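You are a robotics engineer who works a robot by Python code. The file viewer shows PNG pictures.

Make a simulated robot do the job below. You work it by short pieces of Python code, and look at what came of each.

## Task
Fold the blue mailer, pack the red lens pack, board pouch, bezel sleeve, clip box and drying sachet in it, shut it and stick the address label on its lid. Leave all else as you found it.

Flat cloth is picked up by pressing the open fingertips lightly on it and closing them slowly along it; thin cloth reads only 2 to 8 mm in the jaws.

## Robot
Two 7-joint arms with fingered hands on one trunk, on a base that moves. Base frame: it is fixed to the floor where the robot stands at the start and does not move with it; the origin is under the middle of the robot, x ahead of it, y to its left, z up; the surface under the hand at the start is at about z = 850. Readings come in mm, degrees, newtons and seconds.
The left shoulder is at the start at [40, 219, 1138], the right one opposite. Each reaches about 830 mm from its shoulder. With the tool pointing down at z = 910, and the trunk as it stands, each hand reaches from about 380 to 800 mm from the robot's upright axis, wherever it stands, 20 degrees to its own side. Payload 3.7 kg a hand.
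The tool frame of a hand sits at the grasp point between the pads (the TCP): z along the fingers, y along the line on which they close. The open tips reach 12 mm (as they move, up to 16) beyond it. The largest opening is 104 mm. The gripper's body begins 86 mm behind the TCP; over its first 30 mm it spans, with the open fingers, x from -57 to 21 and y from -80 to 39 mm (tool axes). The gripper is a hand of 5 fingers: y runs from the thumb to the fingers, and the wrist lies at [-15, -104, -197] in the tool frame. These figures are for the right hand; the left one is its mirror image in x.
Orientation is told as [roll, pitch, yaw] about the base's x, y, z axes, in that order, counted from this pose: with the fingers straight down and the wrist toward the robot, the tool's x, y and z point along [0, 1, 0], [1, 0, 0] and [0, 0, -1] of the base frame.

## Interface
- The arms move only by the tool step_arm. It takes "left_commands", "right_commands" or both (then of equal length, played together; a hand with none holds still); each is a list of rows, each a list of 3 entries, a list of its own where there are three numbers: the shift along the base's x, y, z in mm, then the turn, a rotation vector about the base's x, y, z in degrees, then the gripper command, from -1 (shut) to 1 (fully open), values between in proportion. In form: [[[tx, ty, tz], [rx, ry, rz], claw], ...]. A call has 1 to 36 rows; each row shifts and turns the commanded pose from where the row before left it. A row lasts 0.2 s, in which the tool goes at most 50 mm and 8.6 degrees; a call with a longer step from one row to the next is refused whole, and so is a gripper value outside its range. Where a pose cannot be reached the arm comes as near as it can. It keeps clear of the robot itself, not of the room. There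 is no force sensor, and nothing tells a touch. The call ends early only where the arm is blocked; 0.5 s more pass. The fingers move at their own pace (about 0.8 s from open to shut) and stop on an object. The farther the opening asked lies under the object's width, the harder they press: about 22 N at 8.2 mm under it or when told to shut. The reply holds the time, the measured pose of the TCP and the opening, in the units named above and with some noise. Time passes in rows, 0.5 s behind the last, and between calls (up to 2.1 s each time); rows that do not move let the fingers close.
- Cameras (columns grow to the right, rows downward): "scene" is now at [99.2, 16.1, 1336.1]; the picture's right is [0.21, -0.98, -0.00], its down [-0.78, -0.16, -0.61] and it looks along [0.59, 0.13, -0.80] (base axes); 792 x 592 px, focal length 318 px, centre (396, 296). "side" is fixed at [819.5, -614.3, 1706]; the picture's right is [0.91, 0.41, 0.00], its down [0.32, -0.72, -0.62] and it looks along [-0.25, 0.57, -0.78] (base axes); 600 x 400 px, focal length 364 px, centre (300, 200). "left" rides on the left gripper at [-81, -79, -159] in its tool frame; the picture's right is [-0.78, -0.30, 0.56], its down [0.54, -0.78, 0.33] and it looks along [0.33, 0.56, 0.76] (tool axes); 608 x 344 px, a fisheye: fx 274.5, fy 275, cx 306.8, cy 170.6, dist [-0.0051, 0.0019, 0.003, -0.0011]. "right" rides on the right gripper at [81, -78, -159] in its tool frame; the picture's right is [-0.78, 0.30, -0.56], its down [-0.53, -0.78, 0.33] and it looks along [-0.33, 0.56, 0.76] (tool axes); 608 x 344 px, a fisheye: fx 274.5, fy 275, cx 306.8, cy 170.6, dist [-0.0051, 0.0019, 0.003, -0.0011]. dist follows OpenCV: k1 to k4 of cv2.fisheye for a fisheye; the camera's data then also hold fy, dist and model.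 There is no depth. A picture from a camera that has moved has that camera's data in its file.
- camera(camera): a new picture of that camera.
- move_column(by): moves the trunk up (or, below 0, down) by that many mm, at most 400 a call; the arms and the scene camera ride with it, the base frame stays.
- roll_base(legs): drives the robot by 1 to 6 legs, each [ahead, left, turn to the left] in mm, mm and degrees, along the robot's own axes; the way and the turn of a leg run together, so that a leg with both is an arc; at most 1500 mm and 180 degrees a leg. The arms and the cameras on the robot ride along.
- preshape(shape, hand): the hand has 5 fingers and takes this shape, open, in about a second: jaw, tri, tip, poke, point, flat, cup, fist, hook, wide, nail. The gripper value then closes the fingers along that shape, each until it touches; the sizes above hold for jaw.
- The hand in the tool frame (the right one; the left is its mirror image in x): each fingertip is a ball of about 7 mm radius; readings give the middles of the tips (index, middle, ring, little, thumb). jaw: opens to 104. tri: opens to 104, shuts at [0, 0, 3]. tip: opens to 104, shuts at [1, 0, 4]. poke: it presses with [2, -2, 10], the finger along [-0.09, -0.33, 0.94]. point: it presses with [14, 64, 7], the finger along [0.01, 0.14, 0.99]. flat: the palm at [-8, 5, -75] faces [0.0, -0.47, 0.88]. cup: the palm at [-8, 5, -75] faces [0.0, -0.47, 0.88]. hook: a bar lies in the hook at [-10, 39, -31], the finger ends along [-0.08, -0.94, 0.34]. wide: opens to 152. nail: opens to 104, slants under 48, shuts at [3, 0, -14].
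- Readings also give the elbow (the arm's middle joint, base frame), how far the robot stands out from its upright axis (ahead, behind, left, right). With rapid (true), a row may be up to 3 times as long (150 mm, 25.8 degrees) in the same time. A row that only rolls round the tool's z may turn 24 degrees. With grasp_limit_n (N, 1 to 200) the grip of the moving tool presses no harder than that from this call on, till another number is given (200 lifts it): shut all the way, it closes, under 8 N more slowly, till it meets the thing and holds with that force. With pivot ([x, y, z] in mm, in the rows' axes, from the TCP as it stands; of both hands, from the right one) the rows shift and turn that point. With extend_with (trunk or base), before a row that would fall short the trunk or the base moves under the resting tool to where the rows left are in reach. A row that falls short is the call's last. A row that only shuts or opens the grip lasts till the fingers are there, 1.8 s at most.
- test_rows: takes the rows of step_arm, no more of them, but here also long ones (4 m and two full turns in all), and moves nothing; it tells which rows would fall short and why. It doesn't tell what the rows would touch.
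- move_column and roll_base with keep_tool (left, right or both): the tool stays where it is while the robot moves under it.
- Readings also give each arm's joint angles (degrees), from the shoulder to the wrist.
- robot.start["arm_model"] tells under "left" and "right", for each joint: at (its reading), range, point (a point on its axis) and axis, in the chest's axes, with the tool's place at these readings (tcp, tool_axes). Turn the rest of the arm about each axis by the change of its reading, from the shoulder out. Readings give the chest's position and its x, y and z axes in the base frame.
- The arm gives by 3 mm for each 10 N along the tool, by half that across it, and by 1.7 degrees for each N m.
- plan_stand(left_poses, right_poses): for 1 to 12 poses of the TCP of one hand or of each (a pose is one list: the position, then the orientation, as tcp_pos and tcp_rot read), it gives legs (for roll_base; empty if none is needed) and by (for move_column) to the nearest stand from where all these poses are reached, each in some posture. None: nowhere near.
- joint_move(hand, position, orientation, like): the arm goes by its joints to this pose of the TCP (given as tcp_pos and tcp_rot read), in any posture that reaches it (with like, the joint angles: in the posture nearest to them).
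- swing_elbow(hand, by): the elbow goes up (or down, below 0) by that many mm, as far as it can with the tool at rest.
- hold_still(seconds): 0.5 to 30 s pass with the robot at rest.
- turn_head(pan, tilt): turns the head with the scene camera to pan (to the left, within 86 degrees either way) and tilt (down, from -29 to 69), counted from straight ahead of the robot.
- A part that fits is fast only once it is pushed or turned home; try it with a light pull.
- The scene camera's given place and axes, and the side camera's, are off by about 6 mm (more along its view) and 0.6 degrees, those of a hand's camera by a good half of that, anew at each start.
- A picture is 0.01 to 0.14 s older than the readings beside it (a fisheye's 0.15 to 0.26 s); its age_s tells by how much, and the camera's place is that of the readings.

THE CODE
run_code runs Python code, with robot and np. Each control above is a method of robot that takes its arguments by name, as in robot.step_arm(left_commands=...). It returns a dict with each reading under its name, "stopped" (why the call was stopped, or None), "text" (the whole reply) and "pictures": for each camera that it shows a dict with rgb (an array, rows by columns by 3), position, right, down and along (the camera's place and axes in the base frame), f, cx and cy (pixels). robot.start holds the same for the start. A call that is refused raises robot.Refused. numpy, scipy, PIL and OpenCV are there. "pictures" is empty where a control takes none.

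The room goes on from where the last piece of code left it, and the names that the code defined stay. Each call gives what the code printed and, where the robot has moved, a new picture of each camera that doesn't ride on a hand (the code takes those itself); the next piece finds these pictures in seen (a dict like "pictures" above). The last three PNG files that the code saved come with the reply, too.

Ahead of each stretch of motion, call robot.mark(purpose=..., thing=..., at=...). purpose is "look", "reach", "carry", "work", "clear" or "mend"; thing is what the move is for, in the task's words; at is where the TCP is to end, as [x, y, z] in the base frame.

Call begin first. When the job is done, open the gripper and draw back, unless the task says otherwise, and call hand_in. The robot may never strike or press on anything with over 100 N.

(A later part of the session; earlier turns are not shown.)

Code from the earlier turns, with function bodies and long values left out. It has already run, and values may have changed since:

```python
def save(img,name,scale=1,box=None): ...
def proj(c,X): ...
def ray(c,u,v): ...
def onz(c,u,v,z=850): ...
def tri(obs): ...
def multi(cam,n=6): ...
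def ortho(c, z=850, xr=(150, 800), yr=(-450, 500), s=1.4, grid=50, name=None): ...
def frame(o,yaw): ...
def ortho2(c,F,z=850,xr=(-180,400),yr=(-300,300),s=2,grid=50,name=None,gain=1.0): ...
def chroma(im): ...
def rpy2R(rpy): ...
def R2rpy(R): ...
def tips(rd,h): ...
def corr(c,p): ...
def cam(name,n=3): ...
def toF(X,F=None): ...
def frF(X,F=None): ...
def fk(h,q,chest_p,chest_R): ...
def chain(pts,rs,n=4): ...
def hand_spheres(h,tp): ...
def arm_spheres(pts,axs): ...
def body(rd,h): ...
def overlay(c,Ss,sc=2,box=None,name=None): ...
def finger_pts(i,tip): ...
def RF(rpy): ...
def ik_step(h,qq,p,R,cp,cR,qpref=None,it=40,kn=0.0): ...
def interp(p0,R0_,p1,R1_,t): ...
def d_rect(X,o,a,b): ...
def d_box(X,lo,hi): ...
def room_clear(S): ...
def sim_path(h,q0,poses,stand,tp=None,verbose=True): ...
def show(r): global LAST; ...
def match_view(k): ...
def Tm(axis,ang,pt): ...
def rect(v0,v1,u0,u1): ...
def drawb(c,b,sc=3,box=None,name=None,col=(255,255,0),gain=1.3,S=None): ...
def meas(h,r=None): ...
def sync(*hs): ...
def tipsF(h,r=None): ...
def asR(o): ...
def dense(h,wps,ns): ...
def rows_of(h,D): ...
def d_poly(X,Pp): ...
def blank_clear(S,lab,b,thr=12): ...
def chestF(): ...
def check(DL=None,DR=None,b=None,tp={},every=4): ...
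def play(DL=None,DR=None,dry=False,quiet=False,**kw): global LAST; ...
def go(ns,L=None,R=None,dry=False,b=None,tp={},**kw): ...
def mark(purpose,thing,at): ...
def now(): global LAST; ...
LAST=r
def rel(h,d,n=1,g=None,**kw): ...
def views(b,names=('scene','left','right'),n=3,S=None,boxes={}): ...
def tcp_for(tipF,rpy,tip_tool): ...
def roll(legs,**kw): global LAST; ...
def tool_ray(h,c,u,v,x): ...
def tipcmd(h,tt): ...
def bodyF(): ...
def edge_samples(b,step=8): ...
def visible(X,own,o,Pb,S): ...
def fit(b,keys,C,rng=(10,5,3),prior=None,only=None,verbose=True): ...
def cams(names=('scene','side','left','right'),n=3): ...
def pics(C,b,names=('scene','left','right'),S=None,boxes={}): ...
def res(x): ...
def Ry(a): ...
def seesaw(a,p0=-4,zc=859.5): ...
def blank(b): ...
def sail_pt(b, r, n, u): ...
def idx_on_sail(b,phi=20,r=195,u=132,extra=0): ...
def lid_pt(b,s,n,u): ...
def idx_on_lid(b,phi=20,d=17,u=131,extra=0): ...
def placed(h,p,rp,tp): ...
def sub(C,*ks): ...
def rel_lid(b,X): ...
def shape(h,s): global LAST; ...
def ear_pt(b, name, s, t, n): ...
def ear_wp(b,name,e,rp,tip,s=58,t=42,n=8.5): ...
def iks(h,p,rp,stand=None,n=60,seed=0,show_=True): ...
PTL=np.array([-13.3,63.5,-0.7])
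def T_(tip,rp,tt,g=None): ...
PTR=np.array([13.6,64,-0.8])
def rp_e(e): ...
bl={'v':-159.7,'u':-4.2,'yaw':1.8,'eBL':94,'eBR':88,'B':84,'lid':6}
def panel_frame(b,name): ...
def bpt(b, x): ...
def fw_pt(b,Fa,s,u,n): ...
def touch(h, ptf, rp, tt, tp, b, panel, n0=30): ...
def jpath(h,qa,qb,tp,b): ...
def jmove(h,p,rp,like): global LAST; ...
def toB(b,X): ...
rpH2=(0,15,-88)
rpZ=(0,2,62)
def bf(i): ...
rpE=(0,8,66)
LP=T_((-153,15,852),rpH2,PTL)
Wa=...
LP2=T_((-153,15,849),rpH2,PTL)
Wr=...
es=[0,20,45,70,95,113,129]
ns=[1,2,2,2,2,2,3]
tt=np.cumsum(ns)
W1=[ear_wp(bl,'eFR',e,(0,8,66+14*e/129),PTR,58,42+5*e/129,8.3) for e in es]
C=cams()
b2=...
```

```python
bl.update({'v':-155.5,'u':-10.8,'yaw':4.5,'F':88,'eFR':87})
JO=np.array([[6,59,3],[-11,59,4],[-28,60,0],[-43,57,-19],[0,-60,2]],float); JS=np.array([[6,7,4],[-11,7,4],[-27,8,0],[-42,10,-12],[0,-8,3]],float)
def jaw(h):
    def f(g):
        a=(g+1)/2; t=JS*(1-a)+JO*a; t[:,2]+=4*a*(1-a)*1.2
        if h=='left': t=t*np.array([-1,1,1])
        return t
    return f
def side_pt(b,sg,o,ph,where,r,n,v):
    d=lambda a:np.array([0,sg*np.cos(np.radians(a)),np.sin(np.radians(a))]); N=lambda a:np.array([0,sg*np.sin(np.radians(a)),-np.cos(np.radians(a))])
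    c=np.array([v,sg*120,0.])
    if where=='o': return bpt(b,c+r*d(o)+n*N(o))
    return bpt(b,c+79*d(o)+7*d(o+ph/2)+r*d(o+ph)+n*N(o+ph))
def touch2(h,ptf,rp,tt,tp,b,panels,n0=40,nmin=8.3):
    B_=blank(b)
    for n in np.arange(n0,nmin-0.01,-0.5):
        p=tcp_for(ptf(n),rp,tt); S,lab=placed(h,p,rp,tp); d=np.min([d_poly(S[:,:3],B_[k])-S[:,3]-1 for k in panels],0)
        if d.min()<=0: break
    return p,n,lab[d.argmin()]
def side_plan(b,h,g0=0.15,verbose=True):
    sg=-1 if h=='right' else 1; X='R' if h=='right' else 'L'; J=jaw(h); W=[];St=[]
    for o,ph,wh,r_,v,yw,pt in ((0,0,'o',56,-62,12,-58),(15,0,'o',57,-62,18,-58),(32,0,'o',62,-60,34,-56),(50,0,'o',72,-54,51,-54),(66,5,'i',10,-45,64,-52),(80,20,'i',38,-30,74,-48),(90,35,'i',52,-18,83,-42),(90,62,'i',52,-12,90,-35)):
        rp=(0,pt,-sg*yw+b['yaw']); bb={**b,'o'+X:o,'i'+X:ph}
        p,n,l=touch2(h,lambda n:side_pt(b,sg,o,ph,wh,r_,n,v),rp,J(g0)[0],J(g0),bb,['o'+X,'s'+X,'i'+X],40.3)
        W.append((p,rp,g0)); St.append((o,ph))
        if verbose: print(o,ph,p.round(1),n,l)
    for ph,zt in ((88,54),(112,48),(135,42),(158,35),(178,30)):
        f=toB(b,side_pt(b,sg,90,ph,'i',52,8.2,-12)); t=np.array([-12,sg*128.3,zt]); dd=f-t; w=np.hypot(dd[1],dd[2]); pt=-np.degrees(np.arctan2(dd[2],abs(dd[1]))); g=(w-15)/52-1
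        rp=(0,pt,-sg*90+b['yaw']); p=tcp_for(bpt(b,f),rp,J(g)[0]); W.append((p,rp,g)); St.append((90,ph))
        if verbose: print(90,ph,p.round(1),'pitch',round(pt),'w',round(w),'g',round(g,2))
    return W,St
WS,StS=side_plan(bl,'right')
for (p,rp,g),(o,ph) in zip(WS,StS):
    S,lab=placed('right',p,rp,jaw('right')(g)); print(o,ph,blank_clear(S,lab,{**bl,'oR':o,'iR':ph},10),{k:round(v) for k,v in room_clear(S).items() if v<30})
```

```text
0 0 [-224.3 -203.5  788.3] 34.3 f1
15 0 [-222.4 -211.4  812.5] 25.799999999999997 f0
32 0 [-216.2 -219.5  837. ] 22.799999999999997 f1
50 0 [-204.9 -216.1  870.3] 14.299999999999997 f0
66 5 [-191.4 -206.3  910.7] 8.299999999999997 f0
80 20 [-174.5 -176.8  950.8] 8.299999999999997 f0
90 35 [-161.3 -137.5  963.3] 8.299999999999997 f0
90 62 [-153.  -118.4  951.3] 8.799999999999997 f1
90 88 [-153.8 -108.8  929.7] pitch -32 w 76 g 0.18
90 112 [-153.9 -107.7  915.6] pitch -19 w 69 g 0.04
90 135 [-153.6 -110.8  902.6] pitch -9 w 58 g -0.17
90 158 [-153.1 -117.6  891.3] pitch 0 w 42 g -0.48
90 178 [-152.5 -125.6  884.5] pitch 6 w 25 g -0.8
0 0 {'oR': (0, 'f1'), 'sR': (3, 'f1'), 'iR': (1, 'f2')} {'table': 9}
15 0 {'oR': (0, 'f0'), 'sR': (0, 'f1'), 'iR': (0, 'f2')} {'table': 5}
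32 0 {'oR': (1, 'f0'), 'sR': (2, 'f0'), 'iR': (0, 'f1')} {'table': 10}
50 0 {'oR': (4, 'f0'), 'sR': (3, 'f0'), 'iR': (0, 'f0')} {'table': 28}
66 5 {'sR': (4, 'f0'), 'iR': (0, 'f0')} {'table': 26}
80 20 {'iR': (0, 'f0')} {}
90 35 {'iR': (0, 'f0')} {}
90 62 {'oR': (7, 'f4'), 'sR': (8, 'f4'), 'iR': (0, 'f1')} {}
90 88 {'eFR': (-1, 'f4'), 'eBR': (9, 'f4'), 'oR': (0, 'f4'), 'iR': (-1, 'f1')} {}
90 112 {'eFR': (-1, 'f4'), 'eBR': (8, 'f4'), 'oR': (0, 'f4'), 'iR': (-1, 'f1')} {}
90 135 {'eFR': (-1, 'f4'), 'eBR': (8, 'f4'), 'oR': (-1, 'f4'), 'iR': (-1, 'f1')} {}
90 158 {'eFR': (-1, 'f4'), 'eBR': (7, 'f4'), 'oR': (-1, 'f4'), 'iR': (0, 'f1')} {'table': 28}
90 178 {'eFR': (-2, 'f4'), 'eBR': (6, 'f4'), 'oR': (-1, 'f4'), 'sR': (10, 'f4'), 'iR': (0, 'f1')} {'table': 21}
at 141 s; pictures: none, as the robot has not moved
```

```python
def side_plan(b,h,verbose=True):
    sg=-1 if h=='right' else 1; X='R' if h=='right' else 'L'; J=jaw(h); W=[];St=[]
    for o,ph,wh,r_,v,yw,pt,g0 in ((0,0,'o',55,-63,8,-66,1),(15,0,'o',56,-63,14,-65,1),(32,0,'o',61,-61,30,-61,1),(50,0,'o',72,-56,47,-56,0.9),(66,5,'i',10,-46,62,-51,0.6),(80,20,'i',38,-31,73,-46,0.35),(90,35,'i',52,-19,83,-41,0.25),(90,62,'i',52,-12,90,-35,0.25)):
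        rp=(0,pt,-sg*yw+b['yaw']); bb={**b,'o'+X:o,'i'+X:ph}
        p,n,l=touch2(h,lambda n:side_pt(b,sg,o,ph,wh,r_,n,v),rp,J(g0)[0],J(g0),bb,['o'+X,'s'+X,'i'+X],40.3)
        W.append((p,rp,g0)); St.append((o,ph))
        if verbose: print(o,ph,p.round(1),round(n,1),l)
    for ph,zt in ((88,54),(112,48),(135,42),(158,35),(178,30)):
        f=toB(b,side_pt(b,sg,90,ph,'i',52,8.2,-12)); t=np.array([-12,sg*128.6,zt]); dd=f-t; w=np.hypot(dd[1],dd[2]); pt=-np.degrees(np.arctan2(dd[2],abs(dd[1]))); g=(w-15)/52-1
        rp=(0,pt,-sg*90+b['yaw']); p=tcp_for(bpt(b,f),rp,J(g)[0]); W.append((p,rp,g)); St.append((90,ph))
        if verbose: print(90,ph,p.round(1),'pitch',round(pt),'w',round(w),'g',round(g,2))
    return W,St
WS,StS=side_plan(bl,'right')
for (p,rp,g),(o,ph) in zip(WS,StS):
    S,lab=placed('right',p,rp,jaw('right')(g)); print(o,ph,blank_clear(S,lab,{**bl,'oR':o,'iR':ph},6),{k:round(v) for k,v in room_clear(S).items() if v<40})
preS=(WS[0][0]+np.array([-48,-8,-8]),WS[0][1],1)
cp,cR=chestF(); stand=(cp[0],cp[1],0.7,cp[2])
Wr=[ear_wp(bl,'eFR',e,(0,8,66+14*e/129),PTR,58,47,8.3) for e in (106,84)]
mid=[(np.array([-230,-262,915.]),(0,-5,62)),(np.array([-295,-250,880.]),(0,-35,35))]
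q=sim_path('right',LAST['right_joint angles'],[(w[0].round(),tuple(np.round(w[1]))) for w in Wr+mid+[preS]+WS],stand,JO)
```

```text
0 0 [-229.4 -201.8  784.5] 14.3 f3
15 0 [-228.7 -206.7  802.9] 11.3 f0
32 0 [-224.8 -214.3  825.8] 9.3 f0
50 0 [-214.4 -217.8  856.4] 8.3 f0
66 5 [-196.3 -213.   901.7] 8.3 f0
80 20 [-176.9 -181.   947.9] 8.3 f0
90 35 [-162.4 -139.9  962. ] 8.3 f0
90 62 [-152.9 -120.5  949.7] 8.8 f1
90 88 [-153.8 -109.   929.7] pitch -32 w 76 g 0.18
90 112 [-153.9 -107.8  915.6] pitch -19 w 70 g 0.05
90 135 [-153.6 -111.   902.6] pitch -9 w 58 g -0.17
90 158 [-153.1 -117.8  891.3] pitch 0 w 43 g -0.47
90 178 [-152.5 -125.8  884.5] pitch 6 w 26 g -0.79
0 0 {'oR': (1, 'f1'), 'sR': (2, 'f2'), 'iR': (0, 'f3')} {'table': 12}
15 0 {'oR': (0, 'f0'), 'sR': (3, 'f1'), 'iR': (5, 'f2')} {'table': 10}
32 0 {'oR': (0, 'f0'), 'sR': (3, 'f0')} {'table': 20}
50 0 {'oR': (0, 'f0'), 'sR': (1, 'f0'), 'iR': (3, 'f0')} {}
66 5 {'sR': (4, 'f0'), 'iR': (0, 'f0')} {'table': 22}
80 20 {'iR': (0, 'f0')} {}
90 35 {'iR': (0, 'f0')} {}
90 62 {'iR': (0, 'f1')} {}
90 88 {'eFR': (-1, 'f4'), 'oR': (0, 'f4'), 'iR': (-1, 'f1')} {}
90 112 {'eFR': (-1, 'f4'), 'oR': (0, 'f4'), 'iR': (-1, 'f1')} {}
90 135 {'eFR': (-1, 'f4'), 'oR': (0, 'f4'), 'iR': (-1, 'f1')} {'table': 36}
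90 158 {'eFR': (-1, 'f4'), 'oR': (0, 'f4'), 'iR': (0, 'f1')} {'table': 28}
90 178 {'eFR': (-1, 'f4'), 'oR': (0, 'f4'), 'iR': (0, 'f1')} {'table': 21}
right [-167. -186.  909.] (np.float64(0.0), np.float64(8.0), np.float64(78.0)) q [ 65.  18. -75.  86.  73. -67. -15.] err 0 0 elb [-310. -520. 1101.] {'Lwall': 473, 'Bwall': 592, 'board': 97, 'table': 39, 'disp': 462}
right [-170. -208.  909.] (np.float64(0.0), np.float64(8.0), np.float64(75.0)) q [ 64.  22. -74.  90.  72. -67. -11.] err 0 0 elb [-317. -541. 1100.] {'Lwall': 495, 'Bwall': 592, 'board': 88, 'table': 39, 'disp': 458}
right [-230. -262.  915.] (np.int64(0), np.int64(-5), np.int64(62)) q [ 52.  43. -70. 118.  57. -55.   9.] err 0 0 elb [-393. -643. 1080.] {'Lwall': 522, 'Bwall': 600, 'board': 91, 'table': 41, 'disp': 463}
right [-295. -250.  880.] (np.int64(0), np.int64(-35), np.int64(35)) q [ -3.  39. -52. 131. -27. -36.  51.] err 0 0 elb [-592. -632.  970.] {'Lwall': 572, 'Bwall': 654, 'board': 108, 'table': 60, 'disp': 512}
right [-277. -210.  777.] (np.float64(0.0), np.float64(-66.0), np.float64(12.0)) q [-27. -23.  -3.  76. -30.  51.   2.] err 0 0 elb [-706. -320.  956.] {'Lwall': 510, 'Bwall': 719, 'board': 131, 'table': 56, 'disp': 576}
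right [-229. -202.  785.] (np.float64(0.0), np.float64(-66.0), np.float64(12.0)) q [-20. -23.  -3.  74. -28.  46.   0.] err 0 0 elb [-673. -319.  944.] {'Lwall': 502, 'Bwall': 680, 'board': 106, 'table': 12, 'disp': 538}
right [-229. -207.  803.] (np.float64(0.0), np.float64(-65.0), np.float64(18.0)) q [-22. -21.  -3.  82. -40.  41.  15.] err 0 0 elb [-684. -329.  944.] {'Lwall': 505, 'Bwall': 677, 'board': 101, 'table': 10, 'disp': 534}
right [-225. -214.  826.] (np.float64(0.0), np.float64(-61.0), np.float64(34.0)) q [-20. -12.  -4.  93. -67.  38.  52.] err 0 0 elb [-678. -376.  927.] {'Lwall': 537, 'Bwall': 666, 'board': 95, 'table': 10, 'disp': 524}
right [-214. -218.  856.] (np.float64(0.0), np.float64(-56.0), np.float64(52.0)) q [ -9.   7. -14.  98. -78.  37.  82.] err 0 0 elb [-621. -477.  911.] {'Lwall': 551, 'Bwall': 651, 'board': 96, 'table': 23, 'disp': 508}
right [-196. -213.  902.] (np.float64(0.0), np.float64(-51.0), np.float64(66.0)) q [  5.  17. -20.  99. -84.  44. 104.] err 0 0 elb [-544. -526.  923.] {'Lwall': 539, 'Bwall': 629, 'board': 91, 'table': 23, 'disp': 488}
right [-177. -181.  948.] (np.float64(0.0), np.float64(-46.0), np.float64(78.0)) q [ 21.  17. -27.  94. -86.  54. 116.] err 0 0 elb [-462. -525.  947.] {'Lwall': 502, 'Bwall': 610, 'board': 80, 'table': 21, 'disp': 480}
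right [-162. -140.  962.] (np.float64(0.0), np.float64(-41.0), np.float64(88.0)) q [ 34.  11. -33.  83. -86.  62. 116.] err 0 0 elb [-401. -493.  976.] {'Lwall': 458, 'Bwall': 590, 'board': 52, 'table': 47, 'disp': 455}
right [-153. -120.  950.] (np.float64(0.0), np.float64(-35.0), np.float64(94.0)) q [ 42.   7. -37.  73. -87.  67. 114.] err 0 0 elb [-370. -469. 1000.] {'Lwall': 433, 'Bwall': 560, 'board': 32, 'table': 55, 'disp': 427}
right [-154. -109.  930.] (np.float64(0.0), np.float64(-32.0), np.float64(94.0)) q [ 42.   6. -39.  70. -90.  66. 114.] err 0 0 elb [-368. -460. 1001.] {'Lwall': 421, 'Bwall': 560, 'board': 29, 'table': 38, 'disp': 427}
right [-154. -108.  916.] (np.float64(0.0), np.float64(-19.0), np.float64(94.0)) q [ 47.   5. -46.  71. -99.  68. 124.] err 0 0 elb [-350. -455. 1021.] {'Lwall': 414, 'Bwall': 559, 'board': 32, 'table': 36, 'disp': 427}
right [-154. -111.  903.] (np.float64(0.0), np.float64(-9.0), np.float64(94.0)) q [  51.    4.  -51.   70. -106.   70.  130.] err 0 0 elb [-338. -446. 1036.] {'Lwall': 414, 'Bwall': 559, 'board': 53, 'table': 33, 'disp': 432}
right [-153. -118.  891.] (np.float64(0.0), np.float64(-0.0), np.float64(94.0)) q [  54.    2.  -55.   67. -110.   74.  135.] err 0 0 elb [-328. -435. 1049.] {'Lwall': 415, 'Bwall': 558, 'board': 72, 'table': 29, 'disp': 436}
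right [-152. -126.  884.] (np.float64(0.0), np.float64(6.0), np.float64(94.0)) q [  56.    1.  -58.   65. -113.   76.  137.] err 0 0 elb [-323. -428. 1058.] {'Lwall': 422, 'Bwall': 558, 'board': 89, 'table': 16, 'disp': 439}
at 141 s; pictures: none, as the robot has not moved
```

```python
TPR=np.array([[13.6,63.5,-0.8],[-9.4,-7.3,-57.0],[-24.9,-8.5,-62.0],[-36.7,-10.4,-66.8],[17.0,30.8,-27.8]])
def lift_plan(b,h,tp):
    sg=-1 if h=='right' else 1; X='R' if h=='right' else 'L'; W=[];St=[]
    for o,r_,v,yw,pt in ((0,62,-62,30,-58),(16,62,-62,33,-58),(34,63,-61,40,-57),(52,66,-58,48,-55)):
        rp=(0,pt,-sg*yw+b['yaw']); bb={**b,'o'+X:o}
        p,n,l=touch2(h,lambda n:side_pt(b,sg,o,0,'o',r_,n,v),rp,tp[0],tp,bb,['o'+X,'s'+X,'i'+X],40.3)
        W.append((p,rp)); St.append(o); S,lab=placed(h,p,rp,tp); print(o,p.round(1),round(n,1),l,blank_clear(S,lab,bb,10),{k:round(v) for k,v in room_clear(S).items() if v<40})
    return W,St
WL_,StL=lift_plan(bl,'right',TPR)
preS=(WL_[0][0]+np.array([-42,-12,-6]),WL_[0][1])
mid=[(np.array([-225,-265,912.]),(0,-8,64)),(np.array([-280,-268,865.]),(0,-36,46))]
import io,contextlib
def simq(h,W,tp,q0=None):
    cp,cR=chestF(); hd=np.degrees(np.arctan2(cR[1,0],cR[0,0]))
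    return sim_path(h,LAST[h+'_joint angles'] if q0 is None else q0,[(np.round(w[0]),[int(round(x)) for x in w[1]]) for w in W],(cp[0],cp[1],hd,cp[2]),tp)
q=simq('right',Wr+mid+[preS]+WL_+WS[4:],TPR)
```

```text
0 [-222.5 -227.   781.9] 15.3 f0 {'oR': (0, 'f0'), 'sR': (3, 'f0'), 'iR': (6, 'f0')} {'table': 16}
16 [-220.8 -229.   802.5] 12.3 f0 {'oR': (0, 'f0'), 'sR': (2, 'f0'), 'iR': (5, 'f0')} {'table': 16}
34 [-217.1 -225.4  826.2] 8.3 f0 {'oR': (0, 'f0'), 'sR': (0, 'f0'), 'iR': (3, 'f0')} {'table': 26}
52 [-211.2 -218.7  845.9] 8.3 f0 {'oR': (0, 'f0'), 'sR': (4, 'f0'), 'iR': (6, 'f0')} {'table': 35}
right [-167. -186.  909.] [0, 8, 78] q [ 65.  18. -75.  86.  73. -67. -15.] err 0 0 elb [-311. -519. 1101.] {'Lwall': 468, 'Bwall': 592, 'board': 109, 'table': 43, 'disp': 463}
right [-170. -208.  909.] [0, 8, 75] q [ 64.  22. -74.  90.  72. -67. -12.] err 0 0 elb [-318. -541. 1100.] {'Lwall': 489, 'Bwall': 593, 'board': 109, 'table': 43, 'disp': 461}
right [-225. -265.  912.] [0, -8, 64] q [ 50.  44. -69. 117.  60. -50.   3.] err 0 0 elb [-403. -650. 1077.] {'Lwall': 515, 'Bwall': 605, 'board': 101, 'table': 45, 'disp': 466}
right [-280. -268.  865.] [0, -36, 46] q [ -2.  44. -45. 124.   1. -18.  29.] err 0 0 elb [-586. -655.  988.] {'Lwall': 569, 'Bwall': 665, 'board': 104, 'table': 70, 'disp': 522}
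right [-264. -239.  776.] [0, -58, 34] q [-19.  10. -24.  89. -15.  29.  15.] err 0 0 elb [-676. -491.  922.] {'Lwall': 574, 'Bwall': 725, 'board': 122, 'table': 57, 'disp': 584}
right [-222. -227.  782.] [0, -58, 34] q [-12.   9. -26.  85. -15.  25.  17.] err 0 0 elb [-640. -483.  914.] {'Lwall': 562, 'Bwall': 683, 'board': 92, 'table': 15, 'disp': 542}
right [-221. -229.  802.] [0, -58, 38] q [-10.  14. -29.  90. -15.  23.  22.] err 0 0 elb [-629. -512.  917.] {'Lwall': 562, 'Bwall': 683, 'board': 85, 'table': 15, 'disp': 543}
right [-217. -225.  826.] [0, -57, 44] q [ -5.  21. -35.  94. -14.  18.  29.] err 0 0 elb [-600. -549.  926.] {'Lwall': 556, 'Bwall': 683, 'board': 82, 'table': 17, 'disp': 541}
right [-211. -219.  846.] [0, -55, 52] q [  5.  30. -44.  96. -13.  16.  37.] err 0 0 elb [-552. -588.  945.] {'Lwall': 547, 'Bwall': 670, 'board': 82, 'table': 27, 'disp': 527}
right [-196. -213.  902.] [0, -51, 66] q [ 31.  41. -65.  99. -11.  16.  55.] err 0 0 elb [-456. -637. 1014.] {'Lwall': 536, 'Bwall': 644, 'board': 86, 'table': 40, 'disp': 501}
right [-177. -181.  948.] [0, -46, 78] q [ 57.  39. -84.  94. -13.  21.  72.] err 0 0 elb [-373. -624. 1084.] {'Lwall': 500, 'Bwall': 617, 'board': 88, 'table': 72, 'disp': 482}
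right [-162. -140.  962.] [0, -41, 88] q [ 69.  28. -93.  83. -15.  30.  81.] err 0 0 elb [-323. -575. 1124.] {'Lwall': 457, 'Bwall': 592, 'board': 64, 'table': 101, 'disp': 462}
right [-153. -120.  950.] [0, -35, 94] q [ 75.  20. -99.  72. -17.  37.  85.] err 0 0 elb [-300. -534. 1143.] {'Lwall': 434, 'Bwall': 562, 'board': 41, 'table': 115, 'disp': 435}
right [-154. -109.  930.] [0, -32, 94] q [  75.   17. -101.   70.  -18.   36.   86.] err 0 0 elb [-296. -518. 1142.] {'Lwall': 421, 'Bwall': 562, 'board': 38, 'table': 97, 'disp': 434}
right [-154. -108.  916.] [0, -19, 94] q [  85.   12. -113.   71.  -22.   31.   98.] err 0 0 elb [-281. -489. 1189.] {'Lwall': 414, 'Bwall': 564, 'board': 40, 'table': 79, 'disp': 435}
right [-154. -111.  903.] [0, -9, 94] q [  91.    6. -122.   69.  -24.   31.  107.] err 0 0 elb [-276. -457. 1221.] {'Lwall': 414, 'Bwall': 566, 'board': 58, 'table': 56, 'disp': 441}
right [-153. -118.  891.] [0, 0, 94] q [  95.   -0. -129.   67.  -26.   32.  114.] err 0 0 elb [-277. -425. 1241.] {'Lwall': 415, 'Bwall': 565, 'board': 75, 'table': 34, 'disp': 443}
right [-152. -126.  884.] [0, 6, 94] q [  97.   -4. -133.   65.  -29.   34.  119.] err 0 0 elb [-279. -407. 1249.] {'Lwall': 421, 'Bwall': 564, 'board': 89, 'table': 20, 'disp': 445}
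at 141 s; pictures: none, as the robot has not moved
```

```python
mid=[(np.array([-218,-258,912.]),(0,-6,62)),(np.array([-280,-262,868.]),(0,-34,44))]
ns=[2,2,3,4,4]
go(ns,R=Wr+mid+[preS],dry=True,b=lambda i:{**bl,'eFR':max(87,128-11*(i+1))})
go(ns+[2,1,2,2,2],R=Wr+mid+[preS,(WL_[0][0]+np.array([-3,0,-8]),WL_[0][1])]+WL_,dry=True)
```

```text
row 0 right {'eFR': (1, 'f0')}
 check {} {'left': [43, 40, -35, 76, 72, -92, -71], 'right': [-21, 4, -17, 89, -33, 32, 29]}
 max step {'right_commands': (31, np.float64(8.3))}
 test: ['every row is in reach']
 check {'rtable': (15, 17)} {'left': [43, 40, -35, 76, 72, -92, -71], 'right': [2, 26, -38, 96, -34, 19, 55]}
 max step {'right_commands': (31, np.float64(8.3))}
 test: ['every row is in reach']
at 141 s; pictures: scene, side
```

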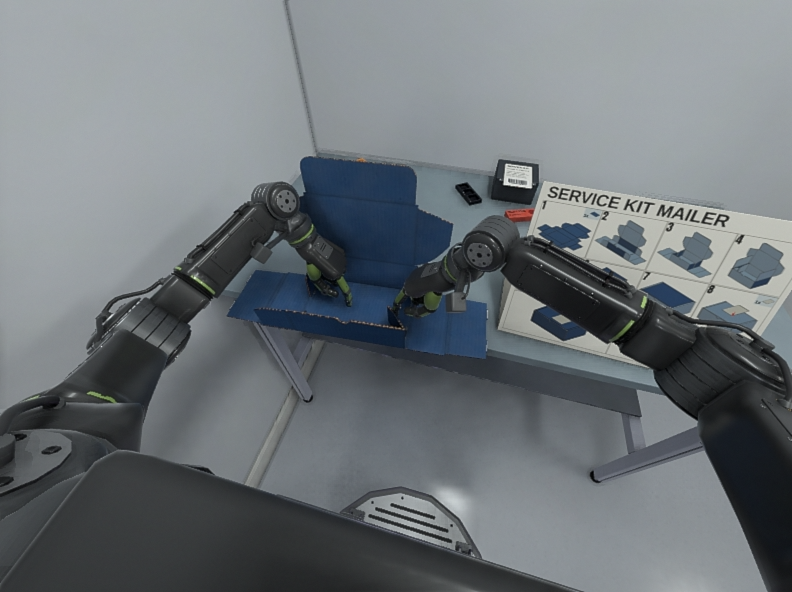

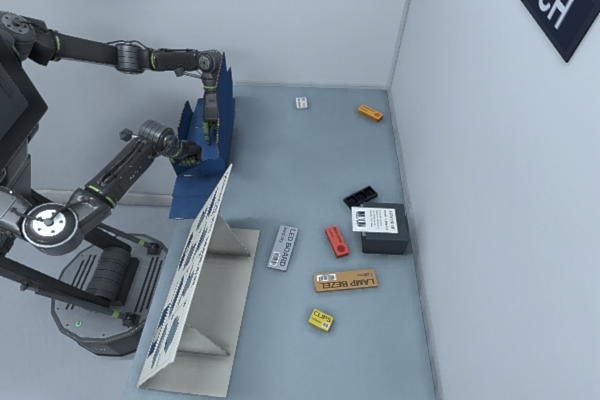

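```python
mark("reach","right side flap of the mailer",preS[0])
r=go(ns,R=Wr+mid+[preS])
C=cams()
b2=fit(bl,['v','u','yaw','F'],sub(C,'scene','side','left'),only=['base','oL','iL','oR','iR','F','eFL'])
pics(C,b2,['scene','right','left'])
print(toB(b2,tipsF('right')[0]).round(1),tipsF('right')[0].round(1))
```

```text
t=145.7 stopped=None
 left: F [-138.6   76.5  874.4] rpy [  0.1  13.5 -88. ] open 0.2 point elb [-412.  192. 1054.] q [ 44  39 -34  75  74 -92 -71]
 right: F [-262.  -237.7  775.5] rpy [ -0.3 -57.9  34.5] open 96.2 point elb [-683. -471.  923.] q [-20   6 -20  89 -27  30  24]
 robot F [-638. -224.] hd 0.7 chest z 1224.5
 right joints allow a turn about the tool's z of: [30.0, -260.0]
 dev {'left': [3.3, -0.4, 6.6], 'right': [2.4, 1.3, -0.4]}
fit {'v': (-156.9, 0.3), 'u': (-10.3, 0.2), 'yaw': (4.3, 0.1), 'F': (86.6, 0.2)} n [121, 158, 48] rms 0.38
[ -99.8 -190.5  -22.9] [-242.1 -207.8  828.6]
at 146 s; pictures: scene, side, a.png, b.png, c.png
```

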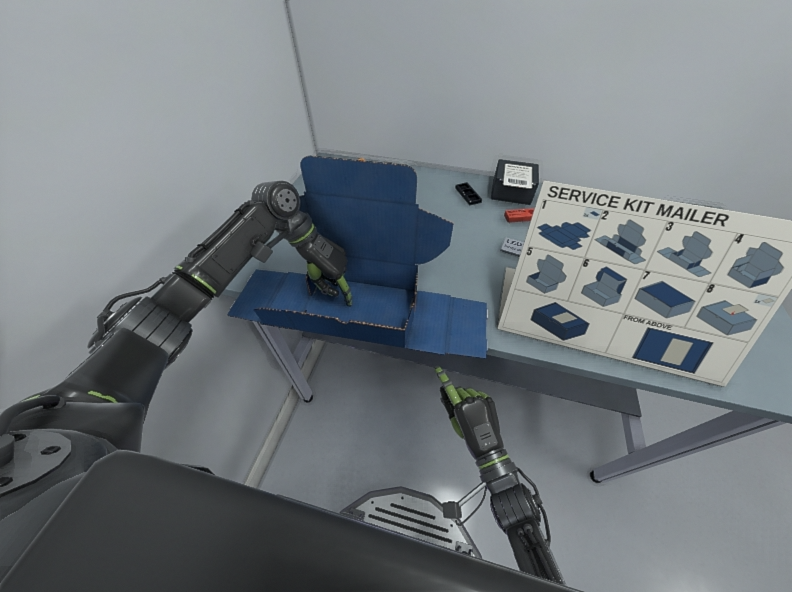

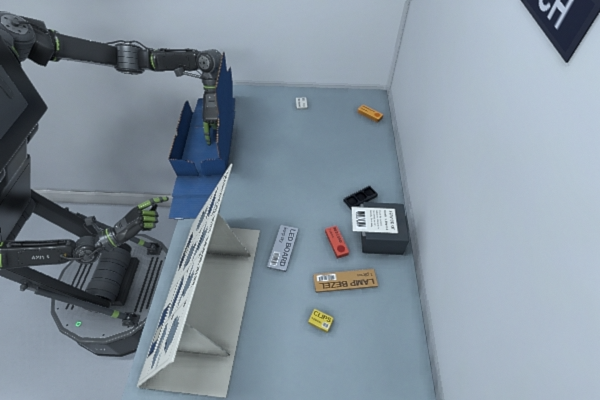

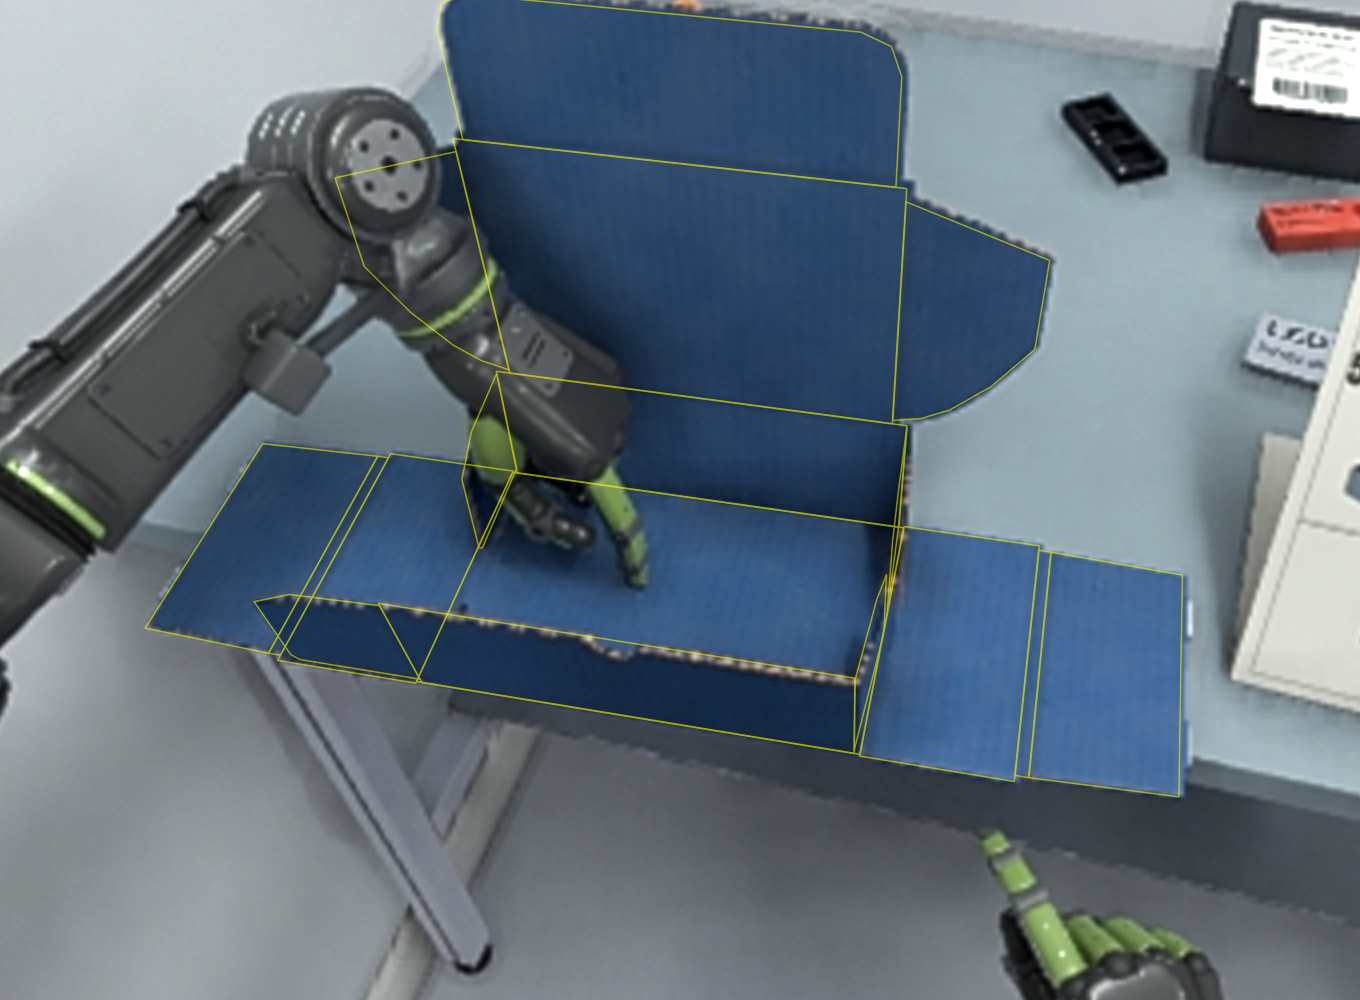

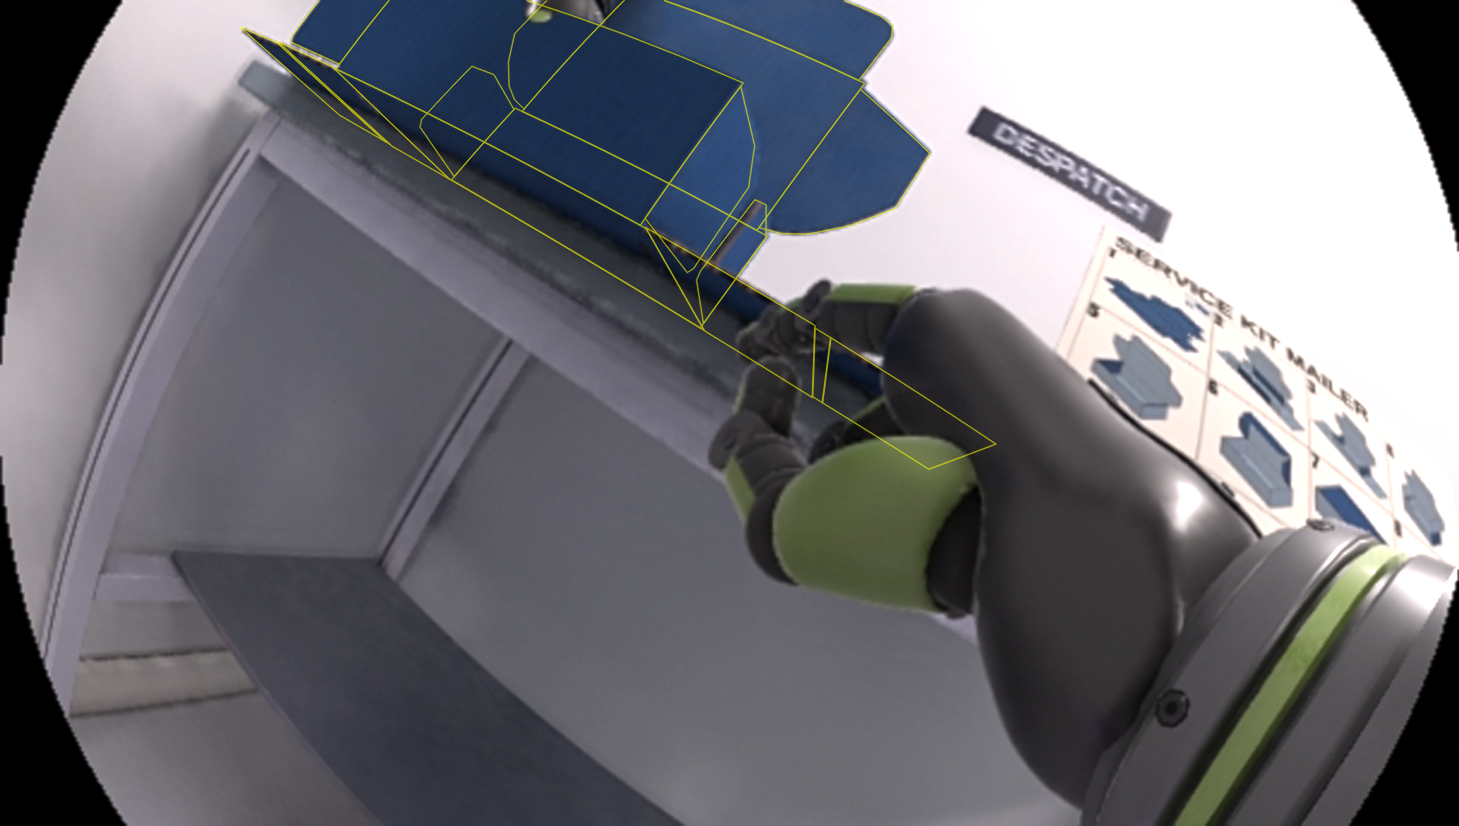

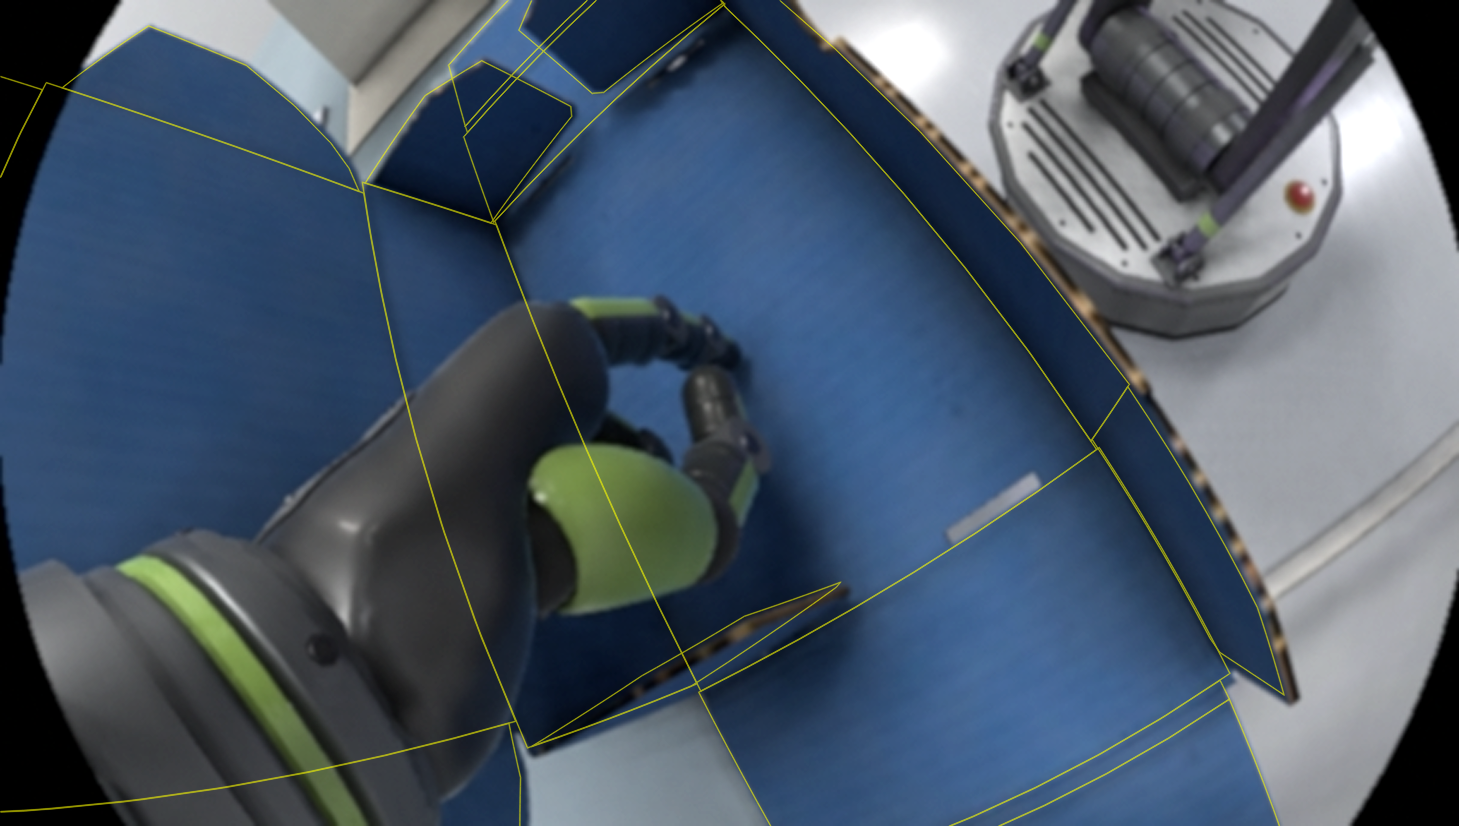

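```python
bl.update({'v':-156.3,'u':-10.5,'yaw':4.4,'F':87,'eFR':86})
WL_,StL=lift_plan(bl,'right',TPR)
mark("work","right side wall of the mailer",WL_[-1][0])
r=go([2,1,2,2,2],R=[(WL_[0][0]+np.array([-1,0,-8]),WL_[0][1])]+WL_,L=[LP2]*5)
C=cams()
b2=fit({**bl,'oR':52},['v','u','yaw','oR','iR'],sub(C,'scene','side','right'),only=['base','oL','iL','oR','iR','F','eFL'])
pics(C,b2,['scene','right','side'])
print(toB(b2,tipsF('right')[0]).round(1),LAST['right_fingertips'][0])
```

```text
0 [-223.7 -226.6  781.9] 15.3 f0 {'oR': (0, 'f0'), 'sR': (3, 'f0'), 'iR': (6, 'f0')} {'table': 17}
16 [-222.  -228.5  802.5] 12.3 f0 {'oR': (0, 'f0'), 'sR': (2, 'f0'), 'iR': (5, 'f0')} {'table': 17}
34 [-218.3 -225.   826.2] 8.3 f0 {'oR': (0, 'f0'), 'sR': (0, 'f0'), 'iR': (3, 'f0')} {'table': 27}
52 [-212.4 -218.3  845.9] 8.3 f0 {'oR': (0, 'f0'), 'sR': (4, 'f0'), 'iR': (6, 'f0')} {'table': 36}
t=148.0 stopped=None
 left: F [-138.6   76.   872.8] rpy [  0.2  12.9 -88. ] open 96.0 point elb [-413.  191. 1054.] q [ 44  40 -34  75  74 -92 -72]
 right: F [-212.5 -218.1  846.4] rpy [  0.4 -55.   51.9] open 96.2 point elb [-562. -578.  941.] q [  3  28 -41  96 -25  17  48]
 robot F [-638. -224.] hd 0.7 chest z 1224.3
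 left joints allow a turn about the tool's z of: [110.0, -280.0]
 right joints allow a turn about the tool's z of: [70.0, -250.0]
 dev {'left': [3.3, -1.0, 8.0], 'right': [-0.2, 0.2, 0.5]}
fit {'v': (-155.7, 0.3), 'u': (-9.9, 0.5), 'yaw': (4.5, 0.1), 'oR': (48.1, 0.8), 'iR': (4.6, 1.7)} n [118, 129, 73] rms 0.47
[ -58.3 -168.6   44.2] [12.5, 60.6, 0.7]
at 148 s; pictures: scene, side, a.png, b.png, c.png
```

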